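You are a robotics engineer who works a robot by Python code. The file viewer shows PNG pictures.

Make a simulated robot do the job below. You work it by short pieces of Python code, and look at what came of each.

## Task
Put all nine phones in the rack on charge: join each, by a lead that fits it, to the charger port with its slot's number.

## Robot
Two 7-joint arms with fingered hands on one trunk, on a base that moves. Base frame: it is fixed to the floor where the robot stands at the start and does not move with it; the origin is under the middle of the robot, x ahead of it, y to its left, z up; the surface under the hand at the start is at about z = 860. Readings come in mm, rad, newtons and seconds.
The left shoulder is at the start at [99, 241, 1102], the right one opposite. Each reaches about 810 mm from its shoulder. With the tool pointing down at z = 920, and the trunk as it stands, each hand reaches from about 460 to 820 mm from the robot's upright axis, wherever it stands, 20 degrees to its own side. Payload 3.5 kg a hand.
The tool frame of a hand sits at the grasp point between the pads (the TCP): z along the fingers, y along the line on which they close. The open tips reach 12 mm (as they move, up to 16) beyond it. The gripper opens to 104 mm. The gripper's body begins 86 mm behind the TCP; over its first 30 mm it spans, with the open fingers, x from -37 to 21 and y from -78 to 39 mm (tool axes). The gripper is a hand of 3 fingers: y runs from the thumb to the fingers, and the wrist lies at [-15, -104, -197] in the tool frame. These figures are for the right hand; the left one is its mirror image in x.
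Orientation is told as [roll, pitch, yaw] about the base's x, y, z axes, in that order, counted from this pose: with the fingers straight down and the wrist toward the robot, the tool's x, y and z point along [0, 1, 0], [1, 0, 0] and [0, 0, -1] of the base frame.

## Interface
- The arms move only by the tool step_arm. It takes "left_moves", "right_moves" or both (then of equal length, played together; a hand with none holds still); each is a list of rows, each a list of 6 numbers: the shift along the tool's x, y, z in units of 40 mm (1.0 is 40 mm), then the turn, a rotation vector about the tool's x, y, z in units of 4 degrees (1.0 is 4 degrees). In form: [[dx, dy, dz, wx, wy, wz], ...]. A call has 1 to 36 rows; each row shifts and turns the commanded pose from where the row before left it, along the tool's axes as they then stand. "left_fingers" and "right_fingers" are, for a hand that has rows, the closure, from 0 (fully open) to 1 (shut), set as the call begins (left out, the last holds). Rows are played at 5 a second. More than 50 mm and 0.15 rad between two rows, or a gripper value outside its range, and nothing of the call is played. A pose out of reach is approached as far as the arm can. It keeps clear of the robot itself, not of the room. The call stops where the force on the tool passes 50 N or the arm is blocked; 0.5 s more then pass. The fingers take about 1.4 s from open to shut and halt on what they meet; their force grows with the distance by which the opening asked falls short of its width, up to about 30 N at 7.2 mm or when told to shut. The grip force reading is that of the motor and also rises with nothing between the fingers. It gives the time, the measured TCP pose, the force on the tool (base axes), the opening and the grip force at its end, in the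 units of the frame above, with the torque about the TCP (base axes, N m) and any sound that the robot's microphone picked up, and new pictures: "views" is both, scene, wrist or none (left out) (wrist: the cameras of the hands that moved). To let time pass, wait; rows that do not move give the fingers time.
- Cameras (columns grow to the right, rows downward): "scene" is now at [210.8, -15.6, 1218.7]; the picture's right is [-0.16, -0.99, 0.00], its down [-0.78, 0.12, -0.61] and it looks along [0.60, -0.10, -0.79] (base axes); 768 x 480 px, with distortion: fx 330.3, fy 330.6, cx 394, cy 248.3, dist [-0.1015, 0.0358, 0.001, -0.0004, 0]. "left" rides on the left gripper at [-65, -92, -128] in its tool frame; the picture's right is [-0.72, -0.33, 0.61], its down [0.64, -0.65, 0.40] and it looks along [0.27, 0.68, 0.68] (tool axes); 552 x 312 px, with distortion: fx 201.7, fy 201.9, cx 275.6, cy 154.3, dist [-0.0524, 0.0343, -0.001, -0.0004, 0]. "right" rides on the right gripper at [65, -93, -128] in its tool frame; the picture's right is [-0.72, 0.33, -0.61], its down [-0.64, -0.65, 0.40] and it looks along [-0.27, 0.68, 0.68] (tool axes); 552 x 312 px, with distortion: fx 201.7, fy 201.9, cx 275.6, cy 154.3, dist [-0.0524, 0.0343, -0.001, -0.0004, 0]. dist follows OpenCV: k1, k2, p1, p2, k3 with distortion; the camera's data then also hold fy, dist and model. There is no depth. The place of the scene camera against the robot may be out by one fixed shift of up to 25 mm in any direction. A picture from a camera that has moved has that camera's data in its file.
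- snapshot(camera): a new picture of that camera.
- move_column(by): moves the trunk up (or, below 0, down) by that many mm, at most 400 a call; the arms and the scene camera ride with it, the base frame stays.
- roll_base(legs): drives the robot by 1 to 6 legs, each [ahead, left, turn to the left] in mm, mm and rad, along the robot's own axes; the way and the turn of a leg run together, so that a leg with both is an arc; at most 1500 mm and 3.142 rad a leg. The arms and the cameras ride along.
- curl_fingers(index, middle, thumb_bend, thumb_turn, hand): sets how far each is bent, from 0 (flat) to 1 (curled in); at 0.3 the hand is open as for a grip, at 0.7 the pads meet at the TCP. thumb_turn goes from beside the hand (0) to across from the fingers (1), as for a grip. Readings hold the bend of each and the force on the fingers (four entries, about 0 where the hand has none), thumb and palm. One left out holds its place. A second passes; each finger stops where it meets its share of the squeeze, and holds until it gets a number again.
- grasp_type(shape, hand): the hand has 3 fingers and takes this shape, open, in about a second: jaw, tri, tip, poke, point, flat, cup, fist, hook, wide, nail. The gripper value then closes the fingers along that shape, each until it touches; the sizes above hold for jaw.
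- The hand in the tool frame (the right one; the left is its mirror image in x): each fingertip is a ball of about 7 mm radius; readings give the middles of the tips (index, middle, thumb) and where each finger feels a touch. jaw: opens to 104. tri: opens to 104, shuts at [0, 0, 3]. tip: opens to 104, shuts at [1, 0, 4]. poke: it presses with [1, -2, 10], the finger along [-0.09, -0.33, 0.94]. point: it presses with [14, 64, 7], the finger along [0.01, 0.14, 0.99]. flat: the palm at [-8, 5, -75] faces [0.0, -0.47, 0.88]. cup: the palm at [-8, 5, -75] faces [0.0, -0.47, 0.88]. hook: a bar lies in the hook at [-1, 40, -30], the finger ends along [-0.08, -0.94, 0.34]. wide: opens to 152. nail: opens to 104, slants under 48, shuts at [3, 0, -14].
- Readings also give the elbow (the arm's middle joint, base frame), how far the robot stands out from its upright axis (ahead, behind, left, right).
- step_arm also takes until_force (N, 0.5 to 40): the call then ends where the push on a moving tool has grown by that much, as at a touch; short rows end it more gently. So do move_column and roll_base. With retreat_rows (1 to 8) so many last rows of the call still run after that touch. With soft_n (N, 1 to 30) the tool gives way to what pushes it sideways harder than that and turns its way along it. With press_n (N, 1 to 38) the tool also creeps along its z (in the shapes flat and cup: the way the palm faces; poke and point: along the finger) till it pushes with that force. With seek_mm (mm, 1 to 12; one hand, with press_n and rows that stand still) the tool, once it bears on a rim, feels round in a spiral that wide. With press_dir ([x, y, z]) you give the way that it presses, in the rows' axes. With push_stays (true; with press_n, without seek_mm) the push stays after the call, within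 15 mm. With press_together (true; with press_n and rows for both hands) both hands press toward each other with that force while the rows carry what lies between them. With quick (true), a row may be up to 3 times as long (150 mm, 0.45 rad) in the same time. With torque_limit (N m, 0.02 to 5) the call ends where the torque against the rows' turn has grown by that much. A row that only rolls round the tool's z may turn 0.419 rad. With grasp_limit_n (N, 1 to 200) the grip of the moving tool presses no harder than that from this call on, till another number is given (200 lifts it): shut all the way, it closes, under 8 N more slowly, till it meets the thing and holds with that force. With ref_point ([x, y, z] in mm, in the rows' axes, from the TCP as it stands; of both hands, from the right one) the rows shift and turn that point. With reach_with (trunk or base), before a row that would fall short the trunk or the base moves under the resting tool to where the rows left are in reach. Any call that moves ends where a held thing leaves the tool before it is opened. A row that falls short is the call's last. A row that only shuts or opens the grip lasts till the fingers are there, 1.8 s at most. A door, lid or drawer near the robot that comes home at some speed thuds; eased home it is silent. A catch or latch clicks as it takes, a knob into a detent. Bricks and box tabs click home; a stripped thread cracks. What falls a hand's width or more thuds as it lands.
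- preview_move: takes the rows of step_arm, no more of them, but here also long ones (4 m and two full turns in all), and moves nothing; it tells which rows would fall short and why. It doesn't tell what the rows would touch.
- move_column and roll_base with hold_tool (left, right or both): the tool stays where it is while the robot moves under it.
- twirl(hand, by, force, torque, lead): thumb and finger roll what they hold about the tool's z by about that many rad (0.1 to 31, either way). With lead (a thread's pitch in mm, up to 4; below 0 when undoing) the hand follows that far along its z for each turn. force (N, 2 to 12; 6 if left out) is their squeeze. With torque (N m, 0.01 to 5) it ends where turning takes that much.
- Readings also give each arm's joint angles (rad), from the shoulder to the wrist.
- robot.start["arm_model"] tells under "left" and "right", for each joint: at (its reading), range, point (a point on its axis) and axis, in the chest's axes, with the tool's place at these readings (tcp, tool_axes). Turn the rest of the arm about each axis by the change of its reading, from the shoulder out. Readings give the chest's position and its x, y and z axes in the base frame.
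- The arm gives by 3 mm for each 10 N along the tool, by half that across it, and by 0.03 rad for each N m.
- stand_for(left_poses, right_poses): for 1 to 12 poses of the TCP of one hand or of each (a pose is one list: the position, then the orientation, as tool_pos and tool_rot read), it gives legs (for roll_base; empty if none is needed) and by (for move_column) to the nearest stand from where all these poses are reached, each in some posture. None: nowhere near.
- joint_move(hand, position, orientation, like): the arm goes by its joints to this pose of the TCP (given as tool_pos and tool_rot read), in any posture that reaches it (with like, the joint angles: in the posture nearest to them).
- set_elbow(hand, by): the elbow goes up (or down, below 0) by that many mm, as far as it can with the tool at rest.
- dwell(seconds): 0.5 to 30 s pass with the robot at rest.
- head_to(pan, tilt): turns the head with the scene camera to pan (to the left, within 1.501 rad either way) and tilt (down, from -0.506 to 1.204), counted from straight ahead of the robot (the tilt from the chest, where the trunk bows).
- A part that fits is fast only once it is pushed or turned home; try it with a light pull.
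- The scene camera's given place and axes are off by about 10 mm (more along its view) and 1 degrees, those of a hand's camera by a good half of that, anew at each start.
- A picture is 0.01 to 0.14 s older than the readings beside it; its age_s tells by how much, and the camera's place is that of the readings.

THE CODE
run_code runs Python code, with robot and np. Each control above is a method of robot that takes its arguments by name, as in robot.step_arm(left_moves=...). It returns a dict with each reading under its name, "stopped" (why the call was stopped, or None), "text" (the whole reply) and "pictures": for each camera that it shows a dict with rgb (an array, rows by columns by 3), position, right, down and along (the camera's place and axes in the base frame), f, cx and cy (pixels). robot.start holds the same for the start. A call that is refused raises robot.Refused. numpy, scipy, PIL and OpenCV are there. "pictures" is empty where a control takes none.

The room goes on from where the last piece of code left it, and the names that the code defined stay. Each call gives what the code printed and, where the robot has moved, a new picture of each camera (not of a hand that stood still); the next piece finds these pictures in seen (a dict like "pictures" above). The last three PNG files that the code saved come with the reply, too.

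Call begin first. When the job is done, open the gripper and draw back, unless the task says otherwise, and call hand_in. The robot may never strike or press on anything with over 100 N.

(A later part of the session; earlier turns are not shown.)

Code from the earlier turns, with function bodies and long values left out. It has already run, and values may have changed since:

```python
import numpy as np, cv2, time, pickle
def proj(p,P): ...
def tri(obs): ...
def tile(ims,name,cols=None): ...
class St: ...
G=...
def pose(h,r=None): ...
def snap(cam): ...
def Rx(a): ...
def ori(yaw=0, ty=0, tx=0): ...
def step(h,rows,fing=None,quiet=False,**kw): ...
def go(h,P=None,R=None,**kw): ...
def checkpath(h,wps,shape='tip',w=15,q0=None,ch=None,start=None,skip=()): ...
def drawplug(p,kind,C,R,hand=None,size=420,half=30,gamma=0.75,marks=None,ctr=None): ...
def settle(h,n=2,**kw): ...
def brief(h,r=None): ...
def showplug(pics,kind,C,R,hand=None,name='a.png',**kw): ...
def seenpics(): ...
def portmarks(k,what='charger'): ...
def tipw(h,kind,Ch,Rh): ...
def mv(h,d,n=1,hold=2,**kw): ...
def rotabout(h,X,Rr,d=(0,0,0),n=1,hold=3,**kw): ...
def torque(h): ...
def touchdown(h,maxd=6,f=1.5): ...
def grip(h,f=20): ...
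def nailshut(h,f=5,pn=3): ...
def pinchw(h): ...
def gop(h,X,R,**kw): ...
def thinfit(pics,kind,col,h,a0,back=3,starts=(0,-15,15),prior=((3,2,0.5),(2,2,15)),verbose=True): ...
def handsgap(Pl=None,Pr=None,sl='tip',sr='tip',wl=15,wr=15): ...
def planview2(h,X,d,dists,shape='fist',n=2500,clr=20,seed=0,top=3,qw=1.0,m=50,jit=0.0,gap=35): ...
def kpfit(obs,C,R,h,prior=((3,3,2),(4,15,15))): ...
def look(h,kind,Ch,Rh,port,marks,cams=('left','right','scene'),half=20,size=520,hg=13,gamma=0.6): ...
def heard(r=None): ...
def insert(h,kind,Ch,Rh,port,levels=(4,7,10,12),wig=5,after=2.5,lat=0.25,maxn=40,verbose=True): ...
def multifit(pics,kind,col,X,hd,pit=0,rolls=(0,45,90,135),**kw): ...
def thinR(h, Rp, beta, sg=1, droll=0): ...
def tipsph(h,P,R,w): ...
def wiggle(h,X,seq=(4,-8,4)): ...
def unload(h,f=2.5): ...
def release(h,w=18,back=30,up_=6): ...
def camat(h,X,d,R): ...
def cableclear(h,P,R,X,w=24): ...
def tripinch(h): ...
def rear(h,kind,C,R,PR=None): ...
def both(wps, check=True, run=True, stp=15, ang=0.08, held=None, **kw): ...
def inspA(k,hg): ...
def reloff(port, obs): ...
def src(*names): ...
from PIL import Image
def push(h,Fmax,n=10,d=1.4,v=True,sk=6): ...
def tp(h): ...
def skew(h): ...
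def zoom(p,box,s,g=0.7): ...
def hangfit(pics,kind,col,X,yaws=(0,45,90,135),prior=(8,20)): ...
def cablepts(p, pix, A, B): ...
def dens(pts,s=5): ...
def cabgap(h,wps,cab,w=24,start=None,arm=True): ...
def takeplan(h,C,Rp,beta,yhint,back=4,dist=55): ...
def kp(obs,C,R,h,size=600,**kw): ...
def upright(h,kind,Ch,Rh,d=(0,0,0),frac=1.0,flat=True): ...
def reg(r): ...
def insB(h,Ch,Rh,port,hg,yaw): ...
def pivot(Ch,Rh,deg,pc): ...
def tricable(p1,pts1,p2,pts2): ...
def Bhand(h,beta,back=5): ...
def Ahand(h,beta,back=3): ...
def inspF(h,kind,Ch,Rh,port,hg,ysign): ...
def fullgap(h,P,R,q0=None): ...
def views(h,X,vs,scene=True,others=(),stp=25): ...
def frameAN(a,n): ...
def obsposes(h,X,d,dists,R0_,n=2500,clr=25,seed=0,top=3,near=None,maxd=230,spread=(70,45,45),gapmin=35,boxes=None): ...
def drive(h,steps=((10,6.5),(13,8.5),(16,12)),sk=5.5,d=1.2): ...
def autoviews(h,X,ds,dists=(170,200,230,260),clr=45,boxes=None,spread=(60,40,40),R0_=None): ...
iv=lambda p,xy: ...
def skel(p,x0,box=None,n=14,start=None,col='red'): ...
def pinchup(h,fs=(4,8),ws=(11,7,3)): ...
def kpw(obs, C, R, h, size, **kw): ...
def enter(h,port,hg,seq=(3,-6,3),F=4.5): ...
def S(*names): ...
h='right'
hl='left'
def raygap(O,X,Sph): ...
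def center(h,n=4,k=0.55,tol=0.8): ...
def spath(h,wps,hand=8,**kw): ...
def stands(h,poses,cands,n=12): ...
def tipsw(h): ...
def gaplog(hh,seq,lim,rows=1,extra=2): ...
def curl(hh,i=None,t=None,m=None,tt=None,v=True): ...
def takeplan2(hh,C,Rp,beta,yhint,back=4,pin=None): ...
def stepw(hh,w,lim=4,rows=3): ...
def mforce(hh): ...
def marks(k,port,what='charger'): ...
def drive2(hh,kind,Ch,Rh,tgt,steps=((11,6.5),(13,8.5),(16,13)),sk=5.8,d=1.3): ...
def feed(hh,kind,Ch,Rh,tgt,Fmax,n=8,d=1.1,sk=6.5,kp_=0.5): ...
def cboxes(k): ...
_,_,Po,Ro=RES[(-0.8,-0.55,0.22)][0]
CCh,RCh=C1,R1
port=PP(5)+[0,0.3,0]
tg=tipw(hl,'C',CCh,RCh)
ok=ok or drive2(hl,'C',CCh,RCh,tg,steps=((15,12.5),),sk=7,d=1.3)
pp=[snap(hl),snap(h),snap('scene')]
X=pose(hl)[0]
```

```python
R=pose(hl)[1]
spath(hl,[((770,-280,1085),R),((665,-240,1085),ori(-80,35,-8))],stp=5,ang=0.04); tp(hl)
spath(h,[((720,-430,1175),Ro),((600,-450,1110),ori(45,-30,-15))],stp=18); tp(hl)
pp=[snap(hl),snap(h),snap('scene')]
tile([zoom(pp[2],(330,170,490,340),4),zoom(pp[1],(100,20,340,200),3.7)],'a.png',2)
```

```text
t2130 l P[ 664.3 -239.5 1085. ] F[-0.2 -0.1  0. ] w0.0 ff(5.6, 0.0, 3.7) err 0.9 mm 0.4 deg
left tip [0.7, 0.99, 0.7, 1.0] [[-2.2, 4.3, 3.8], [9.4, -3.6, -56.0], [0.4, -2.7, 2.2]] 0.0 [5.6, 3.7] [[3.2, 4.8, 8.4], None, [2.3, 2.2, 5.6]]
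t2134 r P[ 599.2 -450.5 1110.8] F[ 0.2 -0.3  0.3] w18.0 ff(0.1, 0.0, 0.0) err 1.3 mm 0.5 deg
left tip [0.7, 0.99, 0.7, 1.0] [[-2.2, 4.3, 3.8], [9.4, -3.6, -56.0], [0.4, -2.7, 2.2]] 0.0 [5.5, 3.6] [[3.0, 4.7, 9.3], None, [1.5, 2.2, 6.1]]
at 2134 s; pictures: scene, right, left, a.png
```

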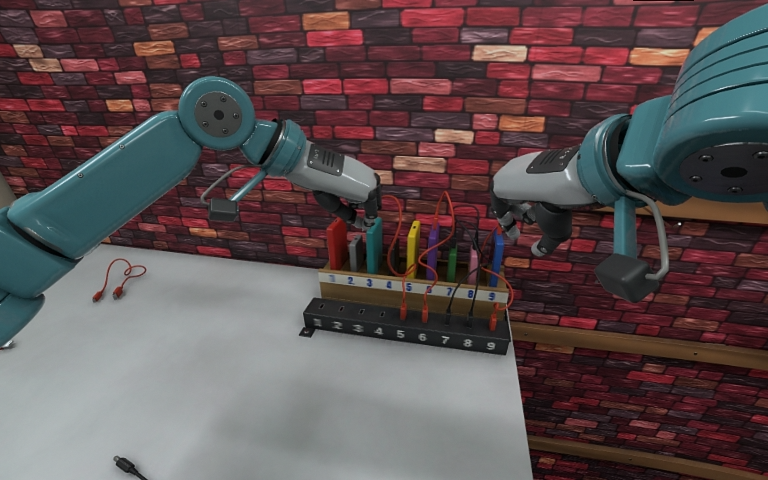

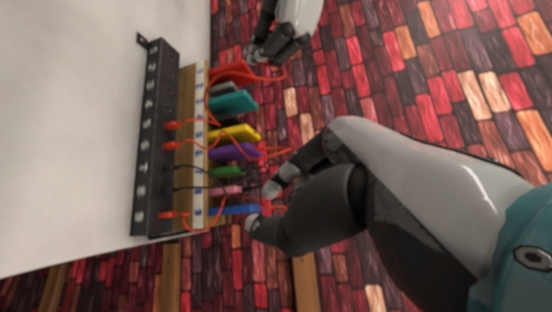

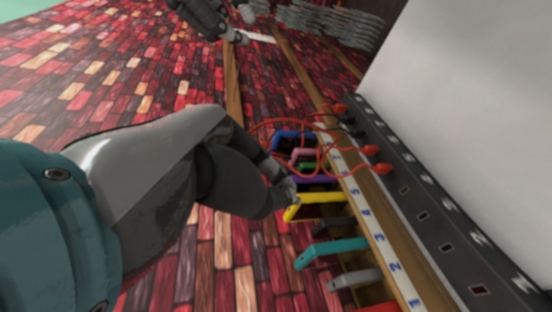

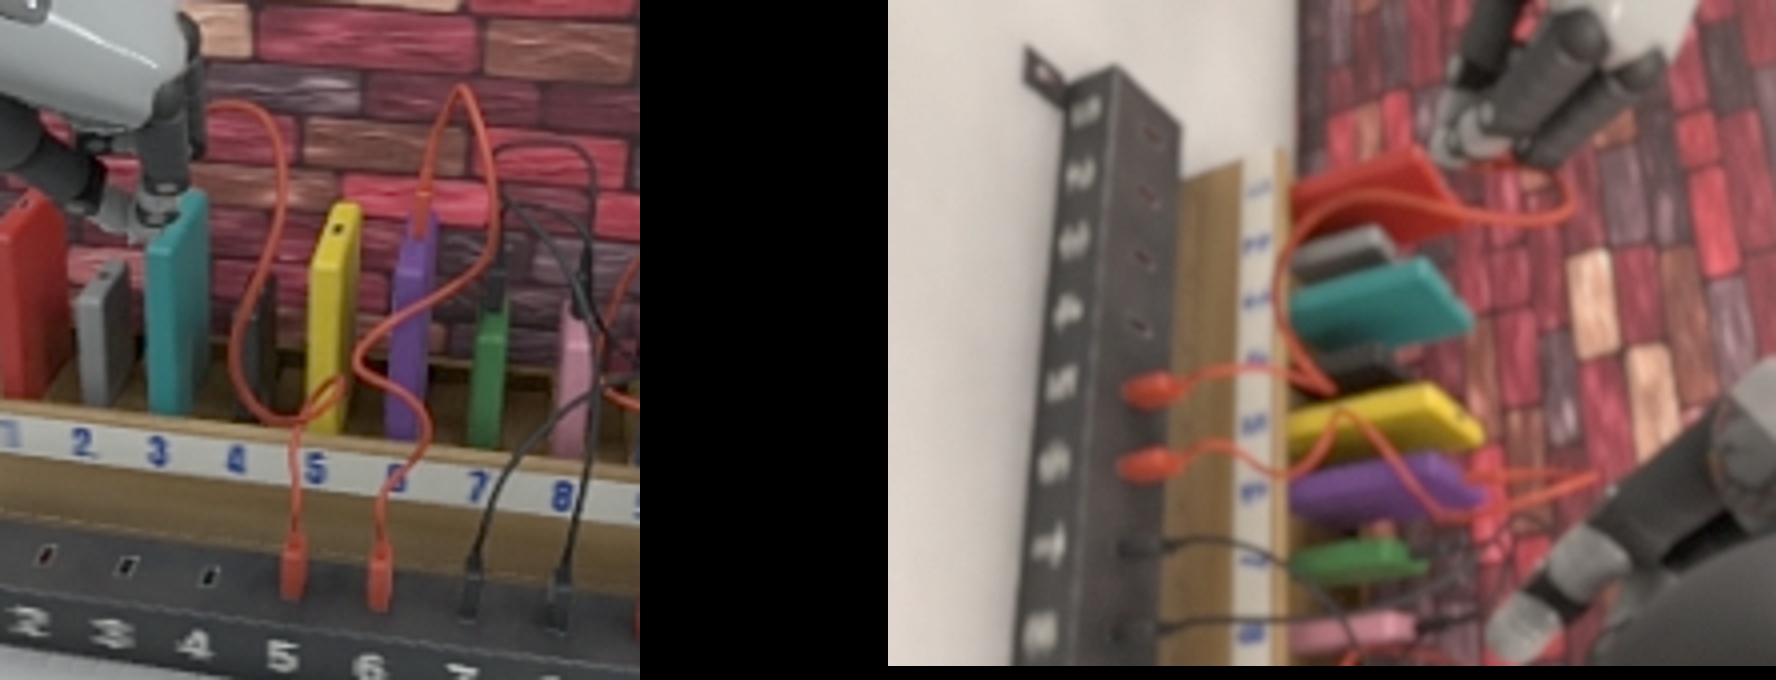

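```python
sc=[(190,125),(205,108),(235,103),(265,115),(281,160),(281,210),(268,270),(243,320),(233,365),(248,405),(285,421),(320,408),(343,380)]
rt=[(1490,150),(1520,158),(1555,175),(1570,200),(1545,218),(1480,218),(1420,203),(1360,197),(1310,220),(1283,270),(1285,320),(1310,365),(1335,390)]
cab5=tricable(pp[2],[(330+x/4,170+y/4) for x,y in sc[1:]],pp[1],[(100+(x-888)/3.7,20+y/3.7) for x,y in rt]); print(cab5.round(1))
Image.fromarray(pp[0]['rgb']).resize((1104,624)).save('a.png'); print(proj(pp[0],cab5[:,:3]).round(0)*2)
```

```text
[[ 676.2 -265.7 1121.9    0. ]
 [ 672.3 -277.2 1125.8    0.1]
 [ 651.3 -291.7 1129.5    0.1]
 [ 648.5 -297.6 1115.4    0. ]
 [ 639.4 -299.4 1101.6    0.1]
 [ 626.3 -297.8 1086.1    0.2]
 [ 626.6 -289.4 1066.9    0.2]
 [ 634.  -284.3 1045.     0.1]
 [ 744.9 -266.6  960.4    0. ]
 [ 671.8 -296.1 1001.8    2. ]
 [ 661.9 -310.9 1014.3    0. ]
 [ 585.2 -328.3 1072.2    0.1]]
[[478. 352.]
 [468. 328.]
 [464. 274.]
 [494. 264.]
 [526. 248.]
 [564. 230.]
 [606. 246.]
 [644. 268.]
 [692. 408.]
 [674. 308.]
 [656. 278.]
 [602. 120.]]
at 2134 s; pictures: a.png
```

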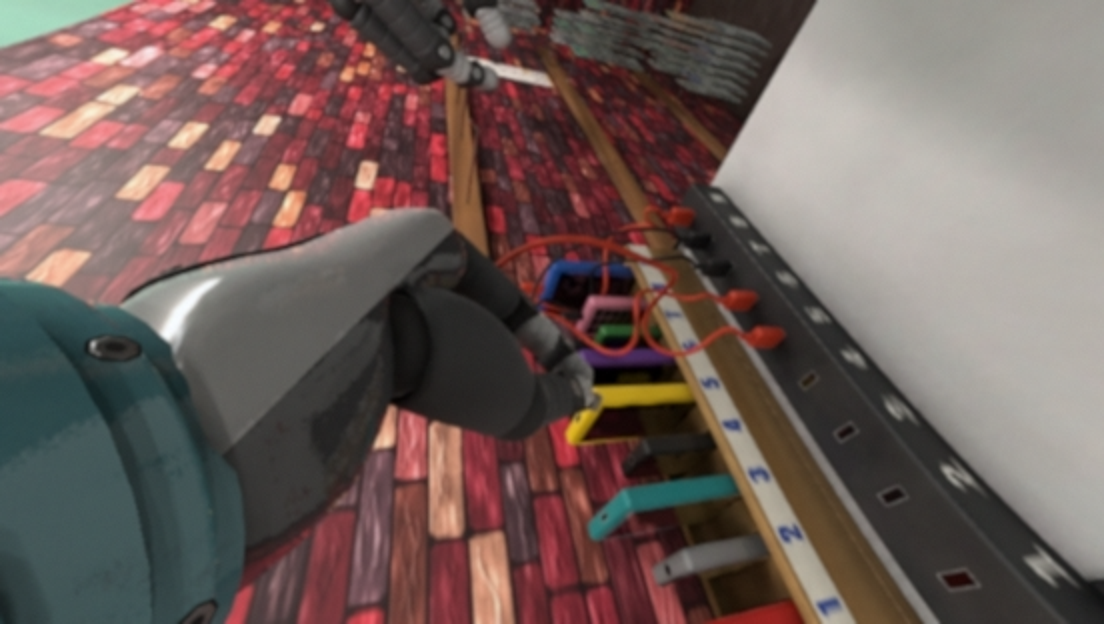

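```python
spath(hl,[((625,-190,1040),ori(-75,35,-5)),((600,-155,1005),ori(-70,35,0))],stp=5,ang=0.04); tp(hl)
spath(h,[((620,-370,1090),ori(35,-15,-10))],stp=15); settle(h,3)
pp=[snap(hl),snap(h),snap('scene')]
tile([zoom(pp[2],(280,200,460,360),4.4),zoom(pp[1],(80,0,340,190),3.7)],'a.png',2)
```

```text
t2140 l P[ 600.1 -154.  1005.1] F[ 0.9 -0.1 -0.4] w0.0 ff(5.4, 0.1, 3.5) err 1.0 mm 0.2 deg
left tip [0.7, 0.99, 0.7, 1.0] [[-2.2, 4.3, 3.8], [9.4, -3.6, -56.0], [0.4, -2.7, 2.2]] 0.0 [5.4, 3.5] [[3.4, 5.6, 8.9], None, [1.9, 1.9, 5.7]]
t2141 r P[ 618.6 -369.7 1088.2] F[-0.5  0.5  1. ] w18.0 ff(0.0, 0.0, 0.0) err 2.3 mm 0.4 deg
at 2142 s; pictures: scene, right, left, a.png
```

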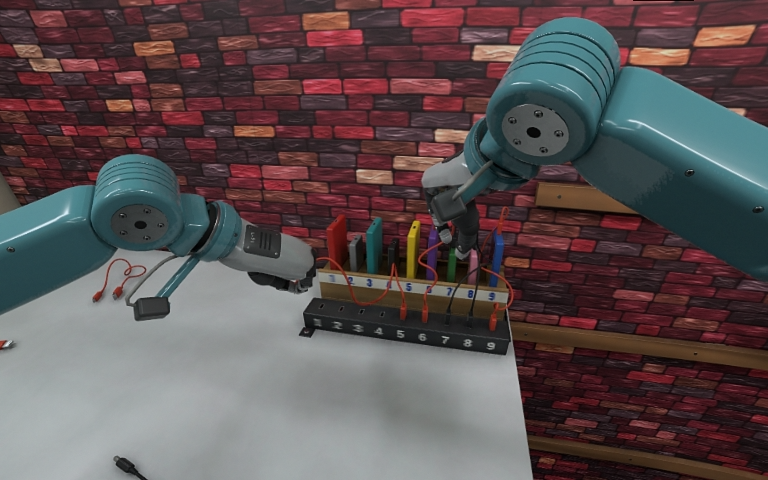

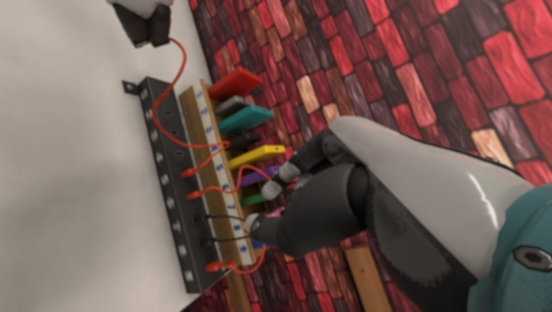

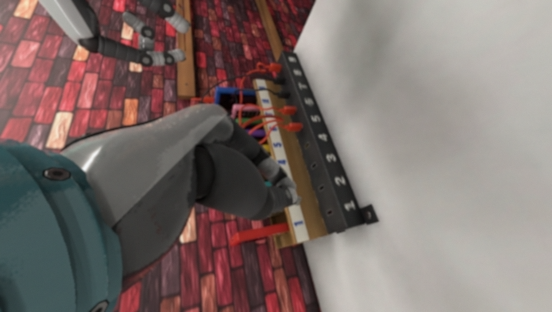

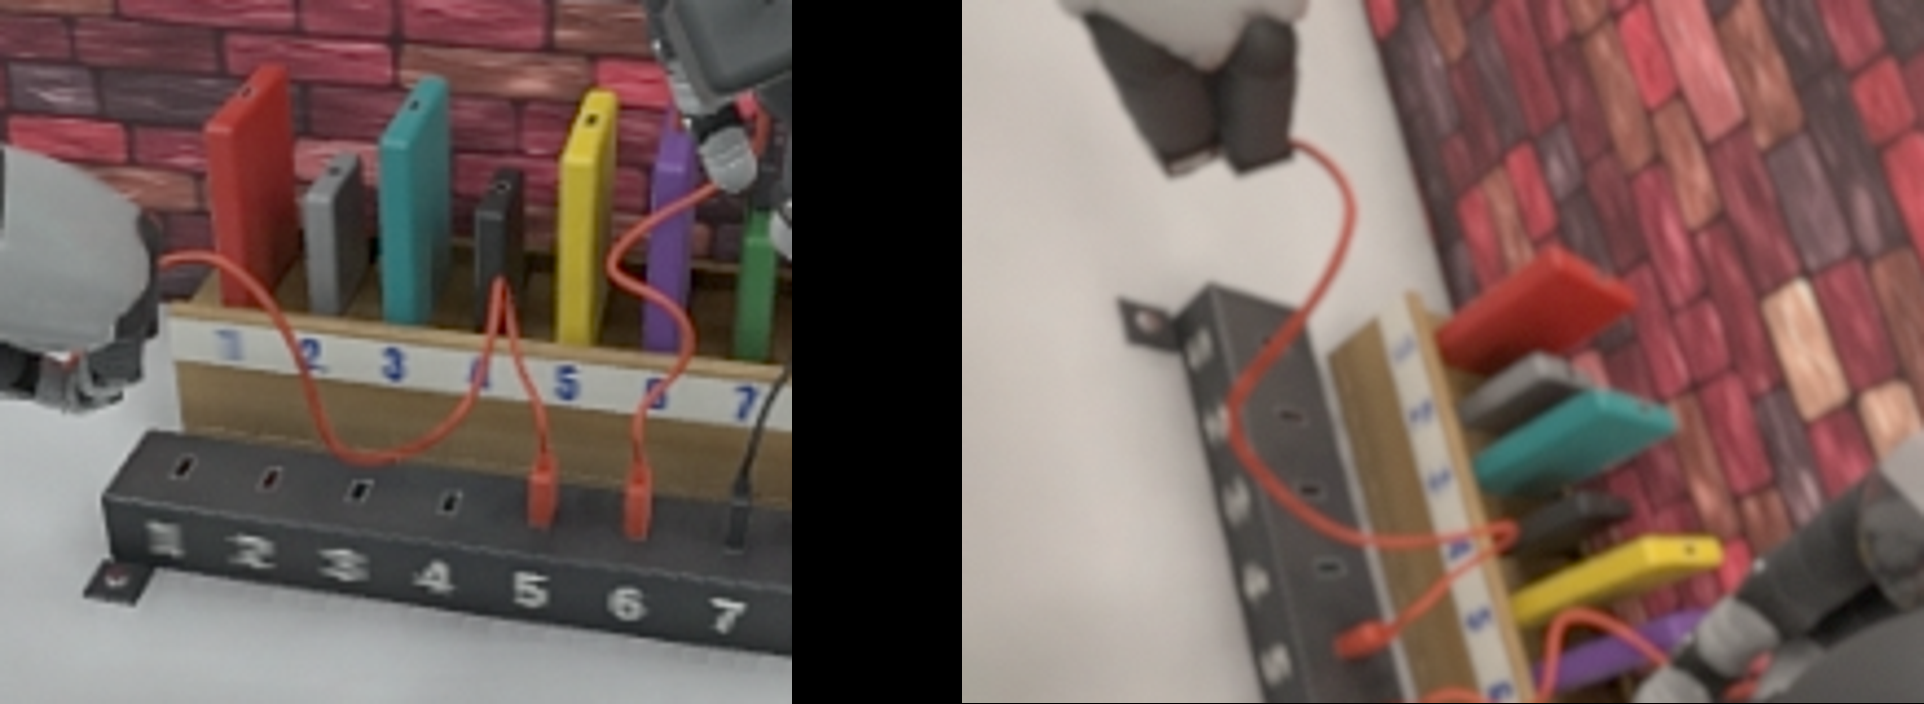

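```python
sc=[(162,265),(200,255),(240,275),(280,325),(308,380),(325,435),(360,460),(410,452),(460,410),(488,350),(500,285)]
rt=[(1280,140),(1295,145),(1335,170),(1352,210),(1330,270),(1290,330),(1245,385),(1235,425),(1255,475),(1310,522),(1390,543),(1470,535),(1512,528)]
cab5=tricable(pp[2],[(280+x/4.4,200+y/4.4) for x,y in sc],pp[1],[(80+(x-962)/3.7,y/3.7) for x,y in rt]); print(cab5.round(1))
cab5b=tricable(pp[1],[(80+(x-962)/3.7,y/3.7) for x,y in rt[1:]],pp[2],[(280+x/4.4,200+y/4.4) for x,y in sc]); print(cab5b.round(1))
```

```text
[[ 620.4 -185.  1042.9    0. ]
 [ 612.3 -202.2 1052.9    0. ]
 [ 612.6 -214.7 1047.1    0. ]
 [ 607.8 -228.3 1033.6    0.1]
 [ 603.4 -237.7 1017.6    0. ]
 [ 608.6 -240.1  993.4    0. ]
 [ 618.4 -248.1  977.5    0.1]
 [1056.7 -142.   643.     0. ]
 [ 665.  -271.2  968.5    0. ]
 [ 577.  -300.1 1053.4    0. ]
 [ 537.4 -311.4 1098.     0.1]]
[[ 585.4 -214.6 1068.9    0.1]
 [ 622.3 -184.1 1041.8    0.2]
 [ 619.5 -202.1 1047.1    0.1]
 [ 612.9 -219.5 1039.8    0.1]
 [ 606.7 -232.2 1025.6    0.2]
 [ 603.  -240.2 1006.5    0.1]
 [ 607.5 -244.7  991.1    0.2]
 [ 540.6 -310.3 1093.5    0. ]
 [ 583.7 -297.2 1045.1    0. ]
 [ 688.9 -266.   951.     0.9]
 [ 693.5 -277.5  989.4    0. ]
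 [ 716.7 -275.1  991.1    0.6]]
at 2142 s; pictures: none, as the robot has not moved
```

```python
cabA=np.array([[620,-185,1043],[613,-202,1051],[612.7,-216,1045],[607.5,-229,1032],[603.3,-238,1017],[603.3,-240,1006],[608,-242,992],[618,-248,977],[640,-260,968],[665,-271,968],[690,-277,985],[712,-277,991],[706,-290,960],[700,-296,930]])
R=ori(5,60,0); X=np.array([603.3,-240,1007.]); P=X-R@[0,0,4]
wps=[((590,-330,1060),ori(15,35,0)),(P-R[:,2]*45,R),(P,R)]; print(checkpath(h,wps),fullgap(h,P,R),cabgap(h,wps,cabA,w=20))
spath(h,wps[:2],stp=15); settle(h,2)
go(h,P,R,stp=7,until_force=2); settle(h,3)
pp=[snap(h),snap('scene'),snap(hl)]
tile([drawplug(q,None,X,np.eye(3),None,half=35,size=600,gamma=0.7,marks=np.r_[dens(cabA,3),tipsw(h)[[0,2]]]) for q in pp],'a.png',3)
```

```text
{'hand': (113.6, 'phones', 40), 'arm': (126.6, 'table', 9), 'err': np.float64(0.0), 'jump': np.float64(0.09), 'q': array([ 1.27,  0.15, -0.93,  1.67,  0.73, -0.98,  1.51])} (52.5, np.float64(0.1)) [(86.4, 46), (38.0, 46), (8.1, 47)]
t2145 r P[ 610.2 -283.2 1031.8] F[0.5 0.2 0.2] w18.0 ff(0.0, 0.1, 0.0) err 3.3 mm 0.5 deg
t2148 r P[ 602.2 -240.9 1009.7] F[-0.2  0.6  0.1] w18.0 ff(0.1, 0.1, 0.0) err 3.0 mm 0.2 deg
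at 2149 s; pictures: scene, right, a.png
```

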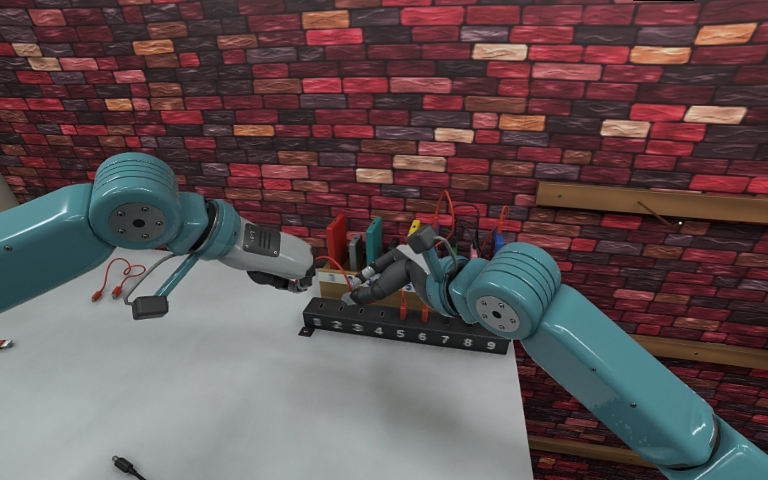

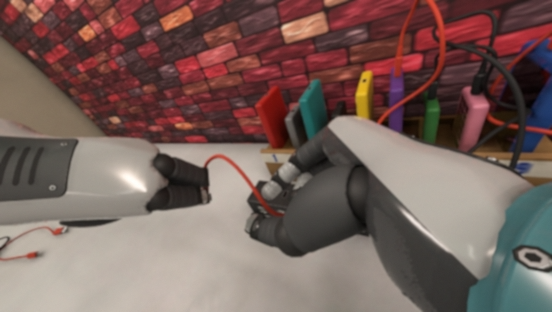

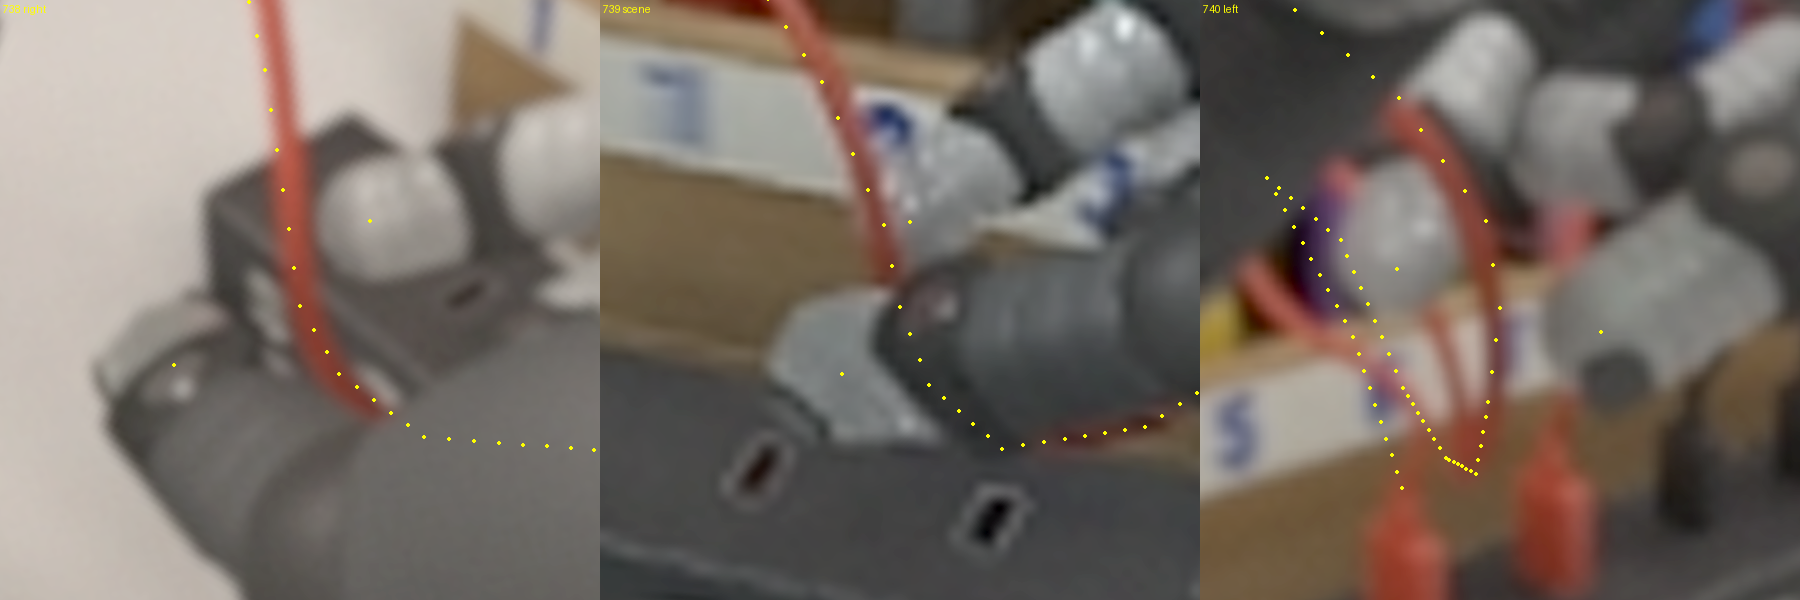

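```python
mv(h,-pose(h)[1][:,2]*1.8,hold=3)
for w in (12,7,3): stepw(h,w)
for lim in (4,6): stepw(h,0,lim)
pp=[snap(h),snap('scene'),snap(hl)]
tile([drawplug(q,None,X,np.eye(3),None,half=35,size=600,gamma=0.7,marks=np.r_[dens(cabA,3),tipsw(h)[[0,2]]]) for q in pp],'a.png',3)
```

```text
w 12 gap 27.3 [ 1.5 13.6  4.4] [  0.3 -13.7   2.7] 11.6 [0.1, 0.0] None
w 7 gap 15.5 [1.2 7.6 2.9] [ 0.2 -7.9  1.4] 9.3 [0.1, 0.0] None
w 3 gap 15.5 [1.2 7.6 2.9] [ 0.2 -7.9  1.4] 9.3 [0.0, 0.1] None
w 0 gap 15.5 [1.2 7.6 2.9] [ 0.2 -7.9  1.4] 9.3 [0.0, 0.0] None
w 0 gap 16.0 [0.7 7.7 2.7] [ 1.  -8.3  1.5] 5.5 [0.0, 0.1] None
at 2155 s; pictures: scene, right, a.png
```

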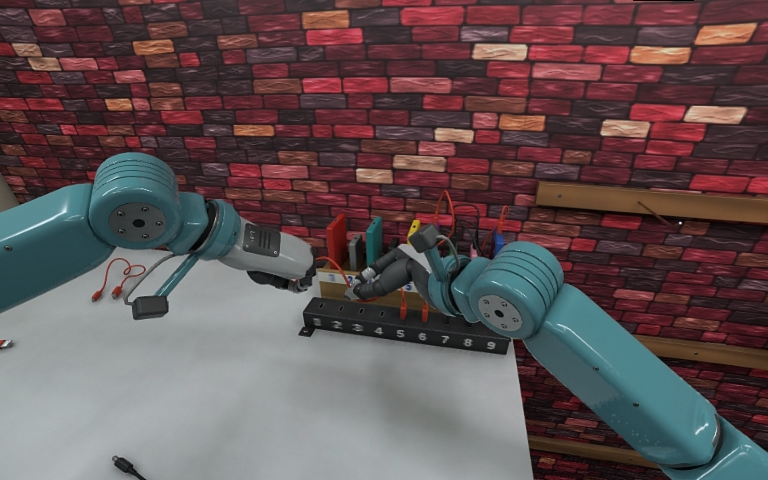

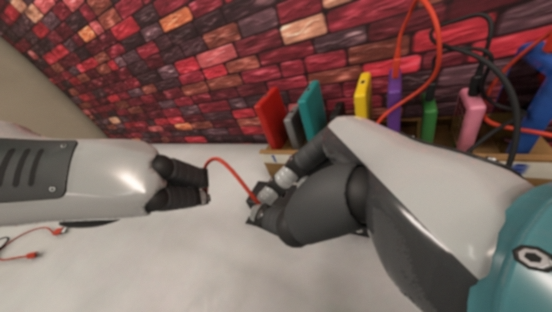

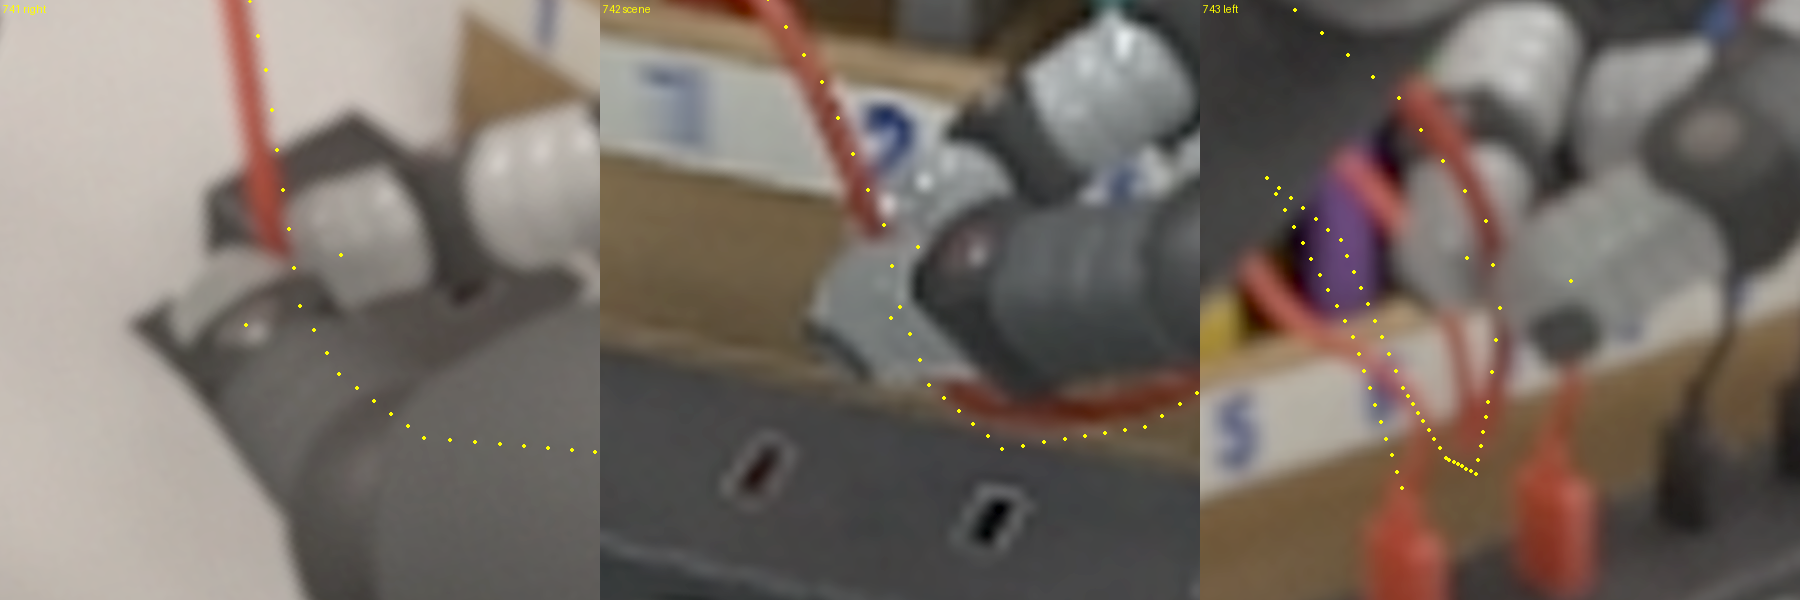

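```python
stepw(h,0,8,rows=5); stepw(h,0,8,rows=3)
pp=[snap(h),snap('scene'),snap(hl)]
tile([drawplug(q,None,X,np.eye(3),None,half=35,size=600,gamma=0.7,marks=np.r_[dens(cabA,3),tipsw(h)[[0,2]]]) for q in pp],'a.png',3)
```

```text
w 0 gap 14.2 [1.8 7.1 4.2] [ 1.3 -7.1  3.5] 2.8 [0.0, 0.0] None
w 0 gap 14.2 [1.8 7.1 4.2] [ 1.3 -7.1  3.5] 2.8 [0.1, 0.0] None
at 2157 s; pictures: scene, a.png
```

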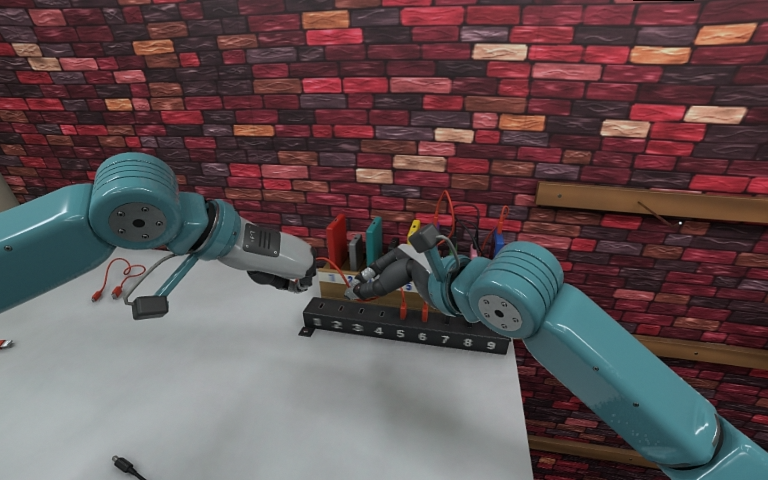

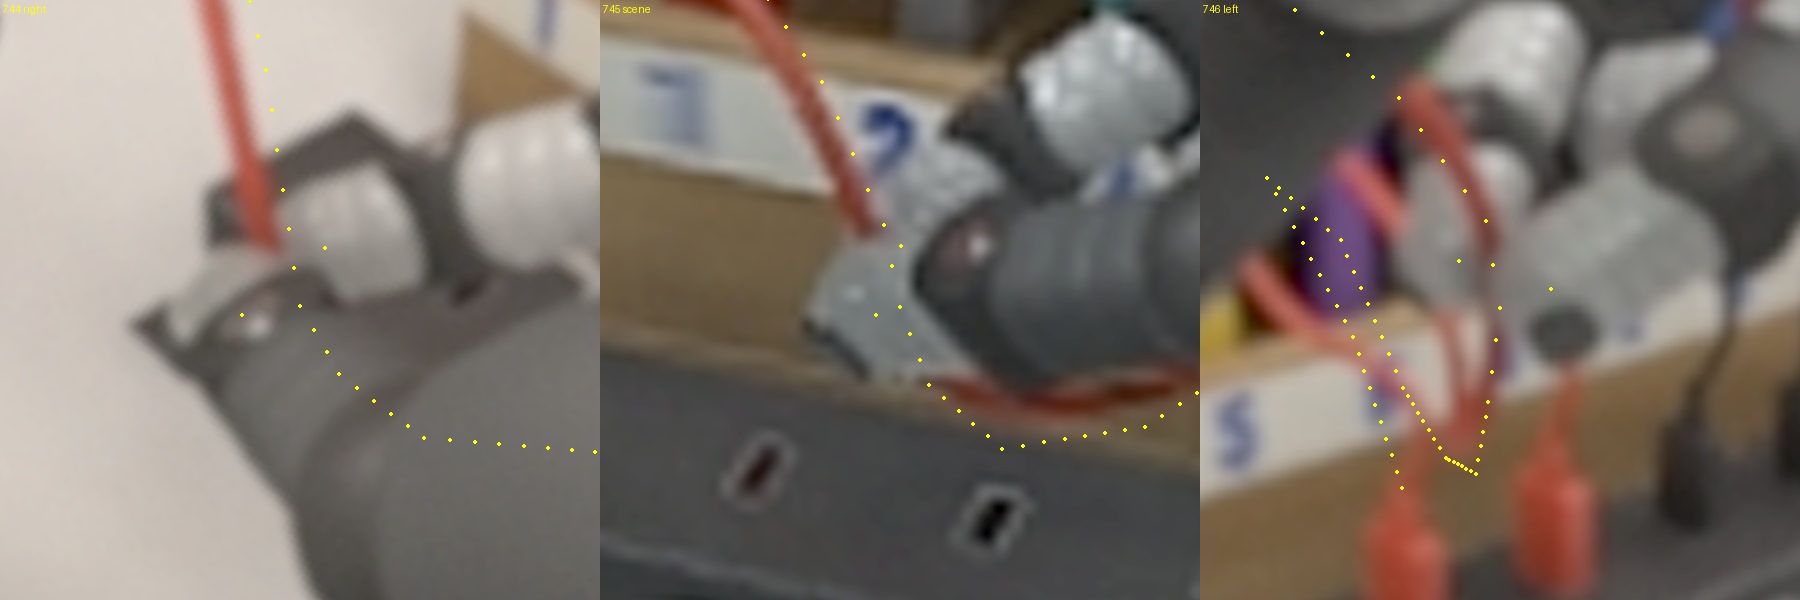

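```python
mv(h,-pose(h)[1][:,2]*15,n=3,hold=3); tp(h); print(G.r['right_gripper_force'],G.r['right_finger forces'])
pp=[snap(h),snap('scene'),snap(hl)]
tile([drawplug(q,None,X,np.eye(3),None,half=35,size=600,gamma=0.7,marks=np.r_[dens(cabA,3),tipsw(h)[[0,2]]]) for q in pp],'a.png',3)
```

```text
right tip [0.7, 1.0, 0.69, 1.0] [[1.8, 7.1, 4.2], [-9.1, -3.2, -58.5], [1.3, -7.1, 3.5]] 2.8 [0.0, 0.0] None
8.0 [0.0, 0.0, 0.0, 0.0, 0.0, 0.0]
at 2158 s; pictures: scene, right, a.png
```

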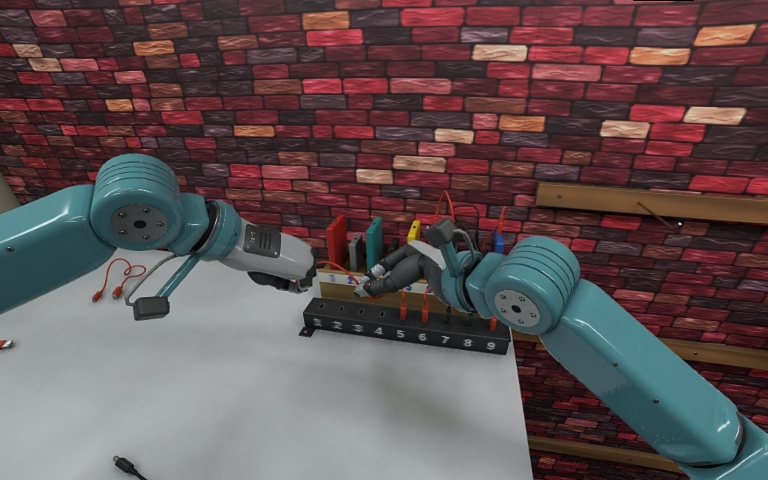

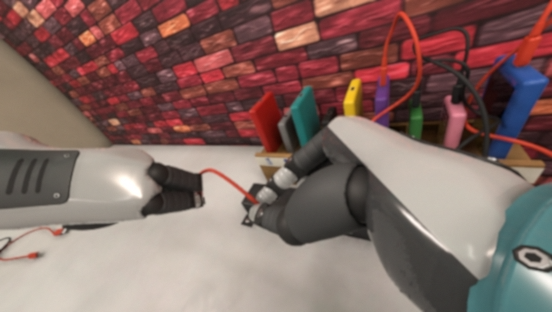

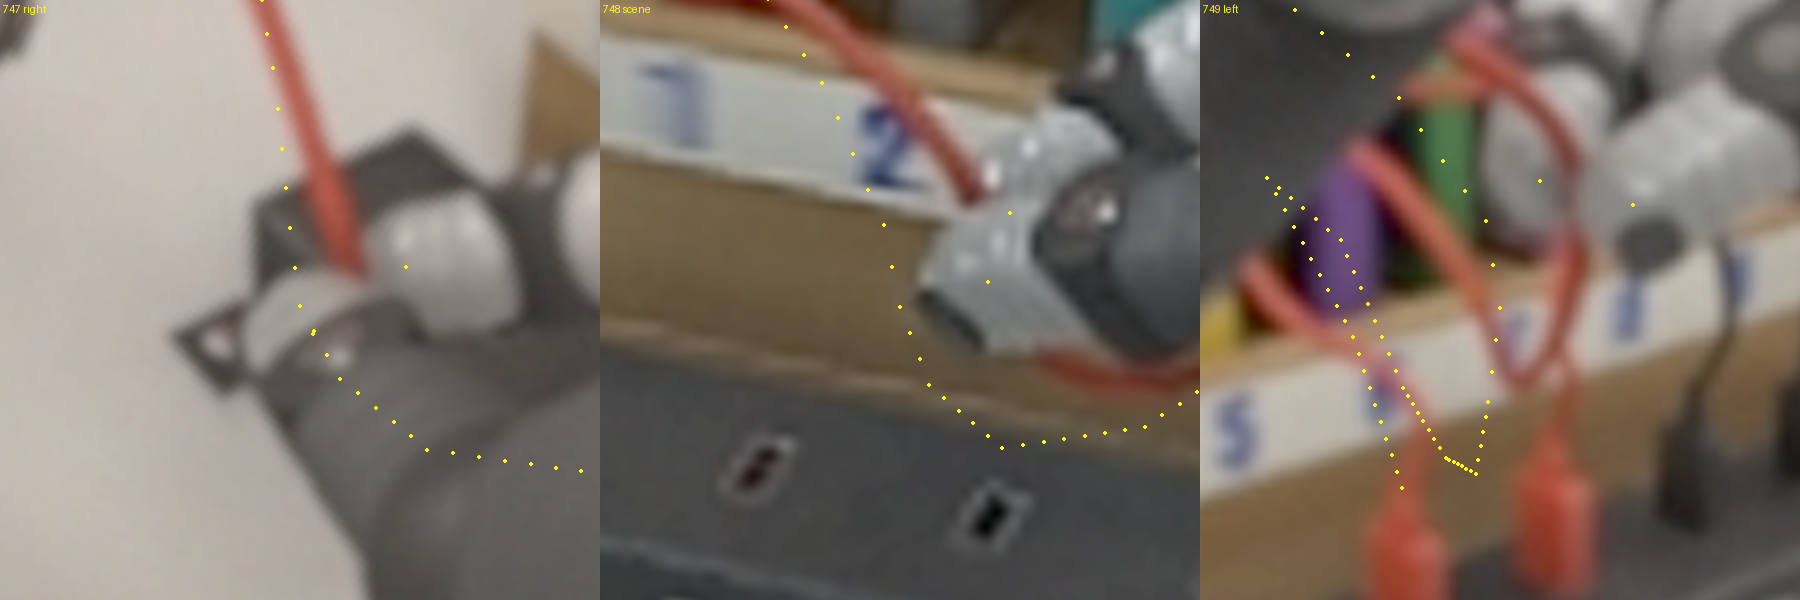

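```python
mv(h,pose(h)[1][:,2]*13,n=3,hold=2)
stepw(hl,18); P,R=pose(hl)
spath(hl,[(P+[-45,15,15],R),(P+[-75,45,25],ori(-55,25,0))],stp=8)
spath(h,[((600,-245,1045),ori(5,38,0))],stp=6,ang=0.05); reg(robot.dwell(seconds=3.))
pp=[snap(hl),snap(h),snap('scene')]
tile([zoom(pp[2],(260,190,440,350),4.4),zoom(pp[1],(120,80,380,270),3.7)],'a.png',2)
```

```text
w 18 gap 33.6 [-0.2 16.2  4.1] [ -0.1 -17.4   2.8] 18.9 [0.0, 0.0] None
t2165 l P[ 525.4 -109.8 1029.7] F[0.  0.2 0.1] w18.9 ff(0.0, 0.0, 0.0) err 0.9 mm 0.3 deg
t2167 r P[ 603.4 -244.5 1042.9] F[ 0.4  0.7 -0.1] w3.0 ff(0.1, 0.0, 0.0) err 4.0 mm 0.3 deg
at 2171 s; pictures: scene, right, left, a.png
```

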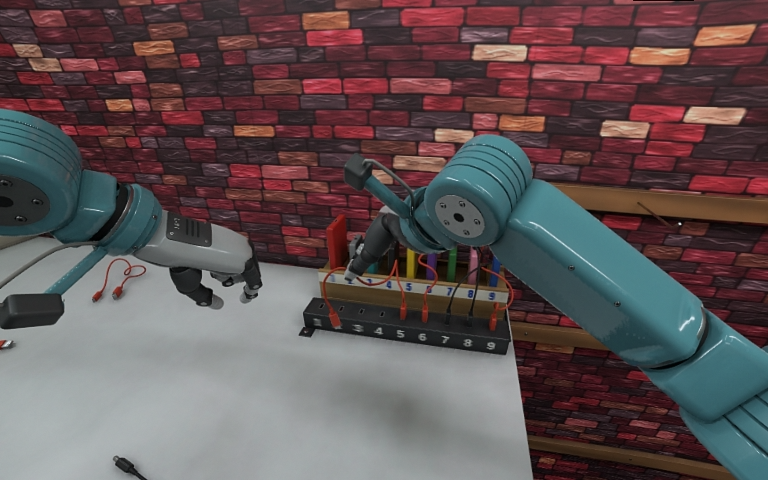

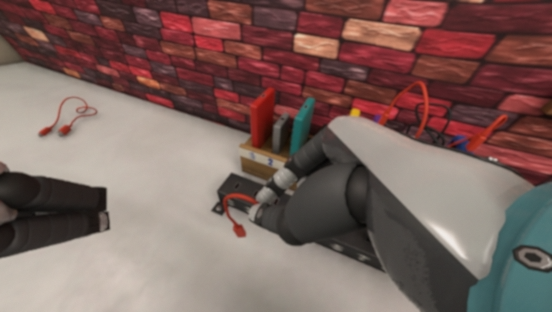

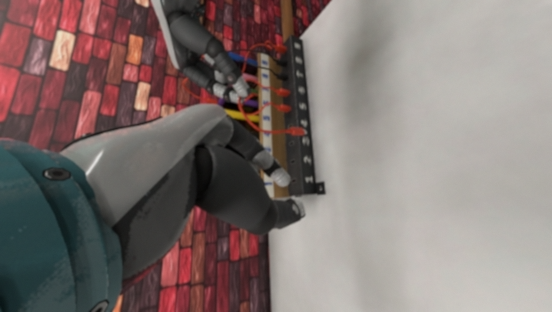

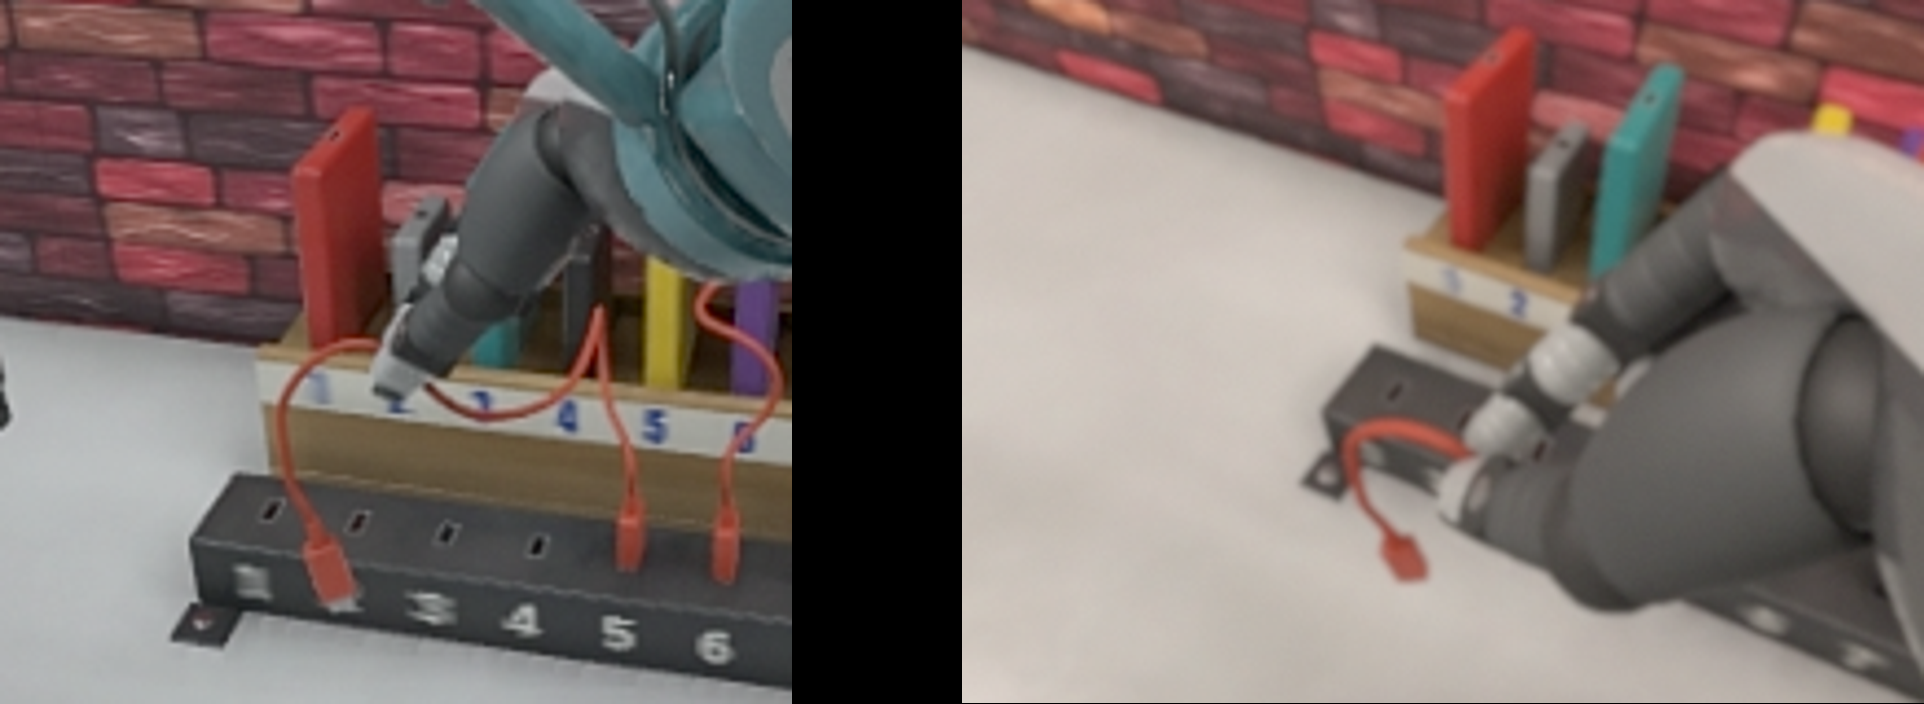

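```python
X=tri([(pp[2],(260+330/4.4,190+570/4.4)),(pp[1],(120+(1405-962)/3.7,80+555/3.7)),(pp[0],(296,131.5))]); print(X); X=X[0]
Rp0=frameAN([-0.1,-0.4,-0.9],[1,0,0])
pv=views(hl,X,[((-75,75,85),ori(-25,15,5))],scene=True); pv.append(snap(h))
G.shift={}; showplug(pv,'C',X,Rp0,None,half=22,size=600)
```

```text
(array([ 612.16, -207.11,  948.02]), [array([ 0.2, -0.4]), array([-0.2, -0.1]), array([ 0.4, -0.1])])
view [653. -77. 909.] cable 85.5 gap (102.4, np.float64(0.0)) (24.4, 'charger', 28) 0.0 False
at 2174 s; pictures: scene, left, a.png
```

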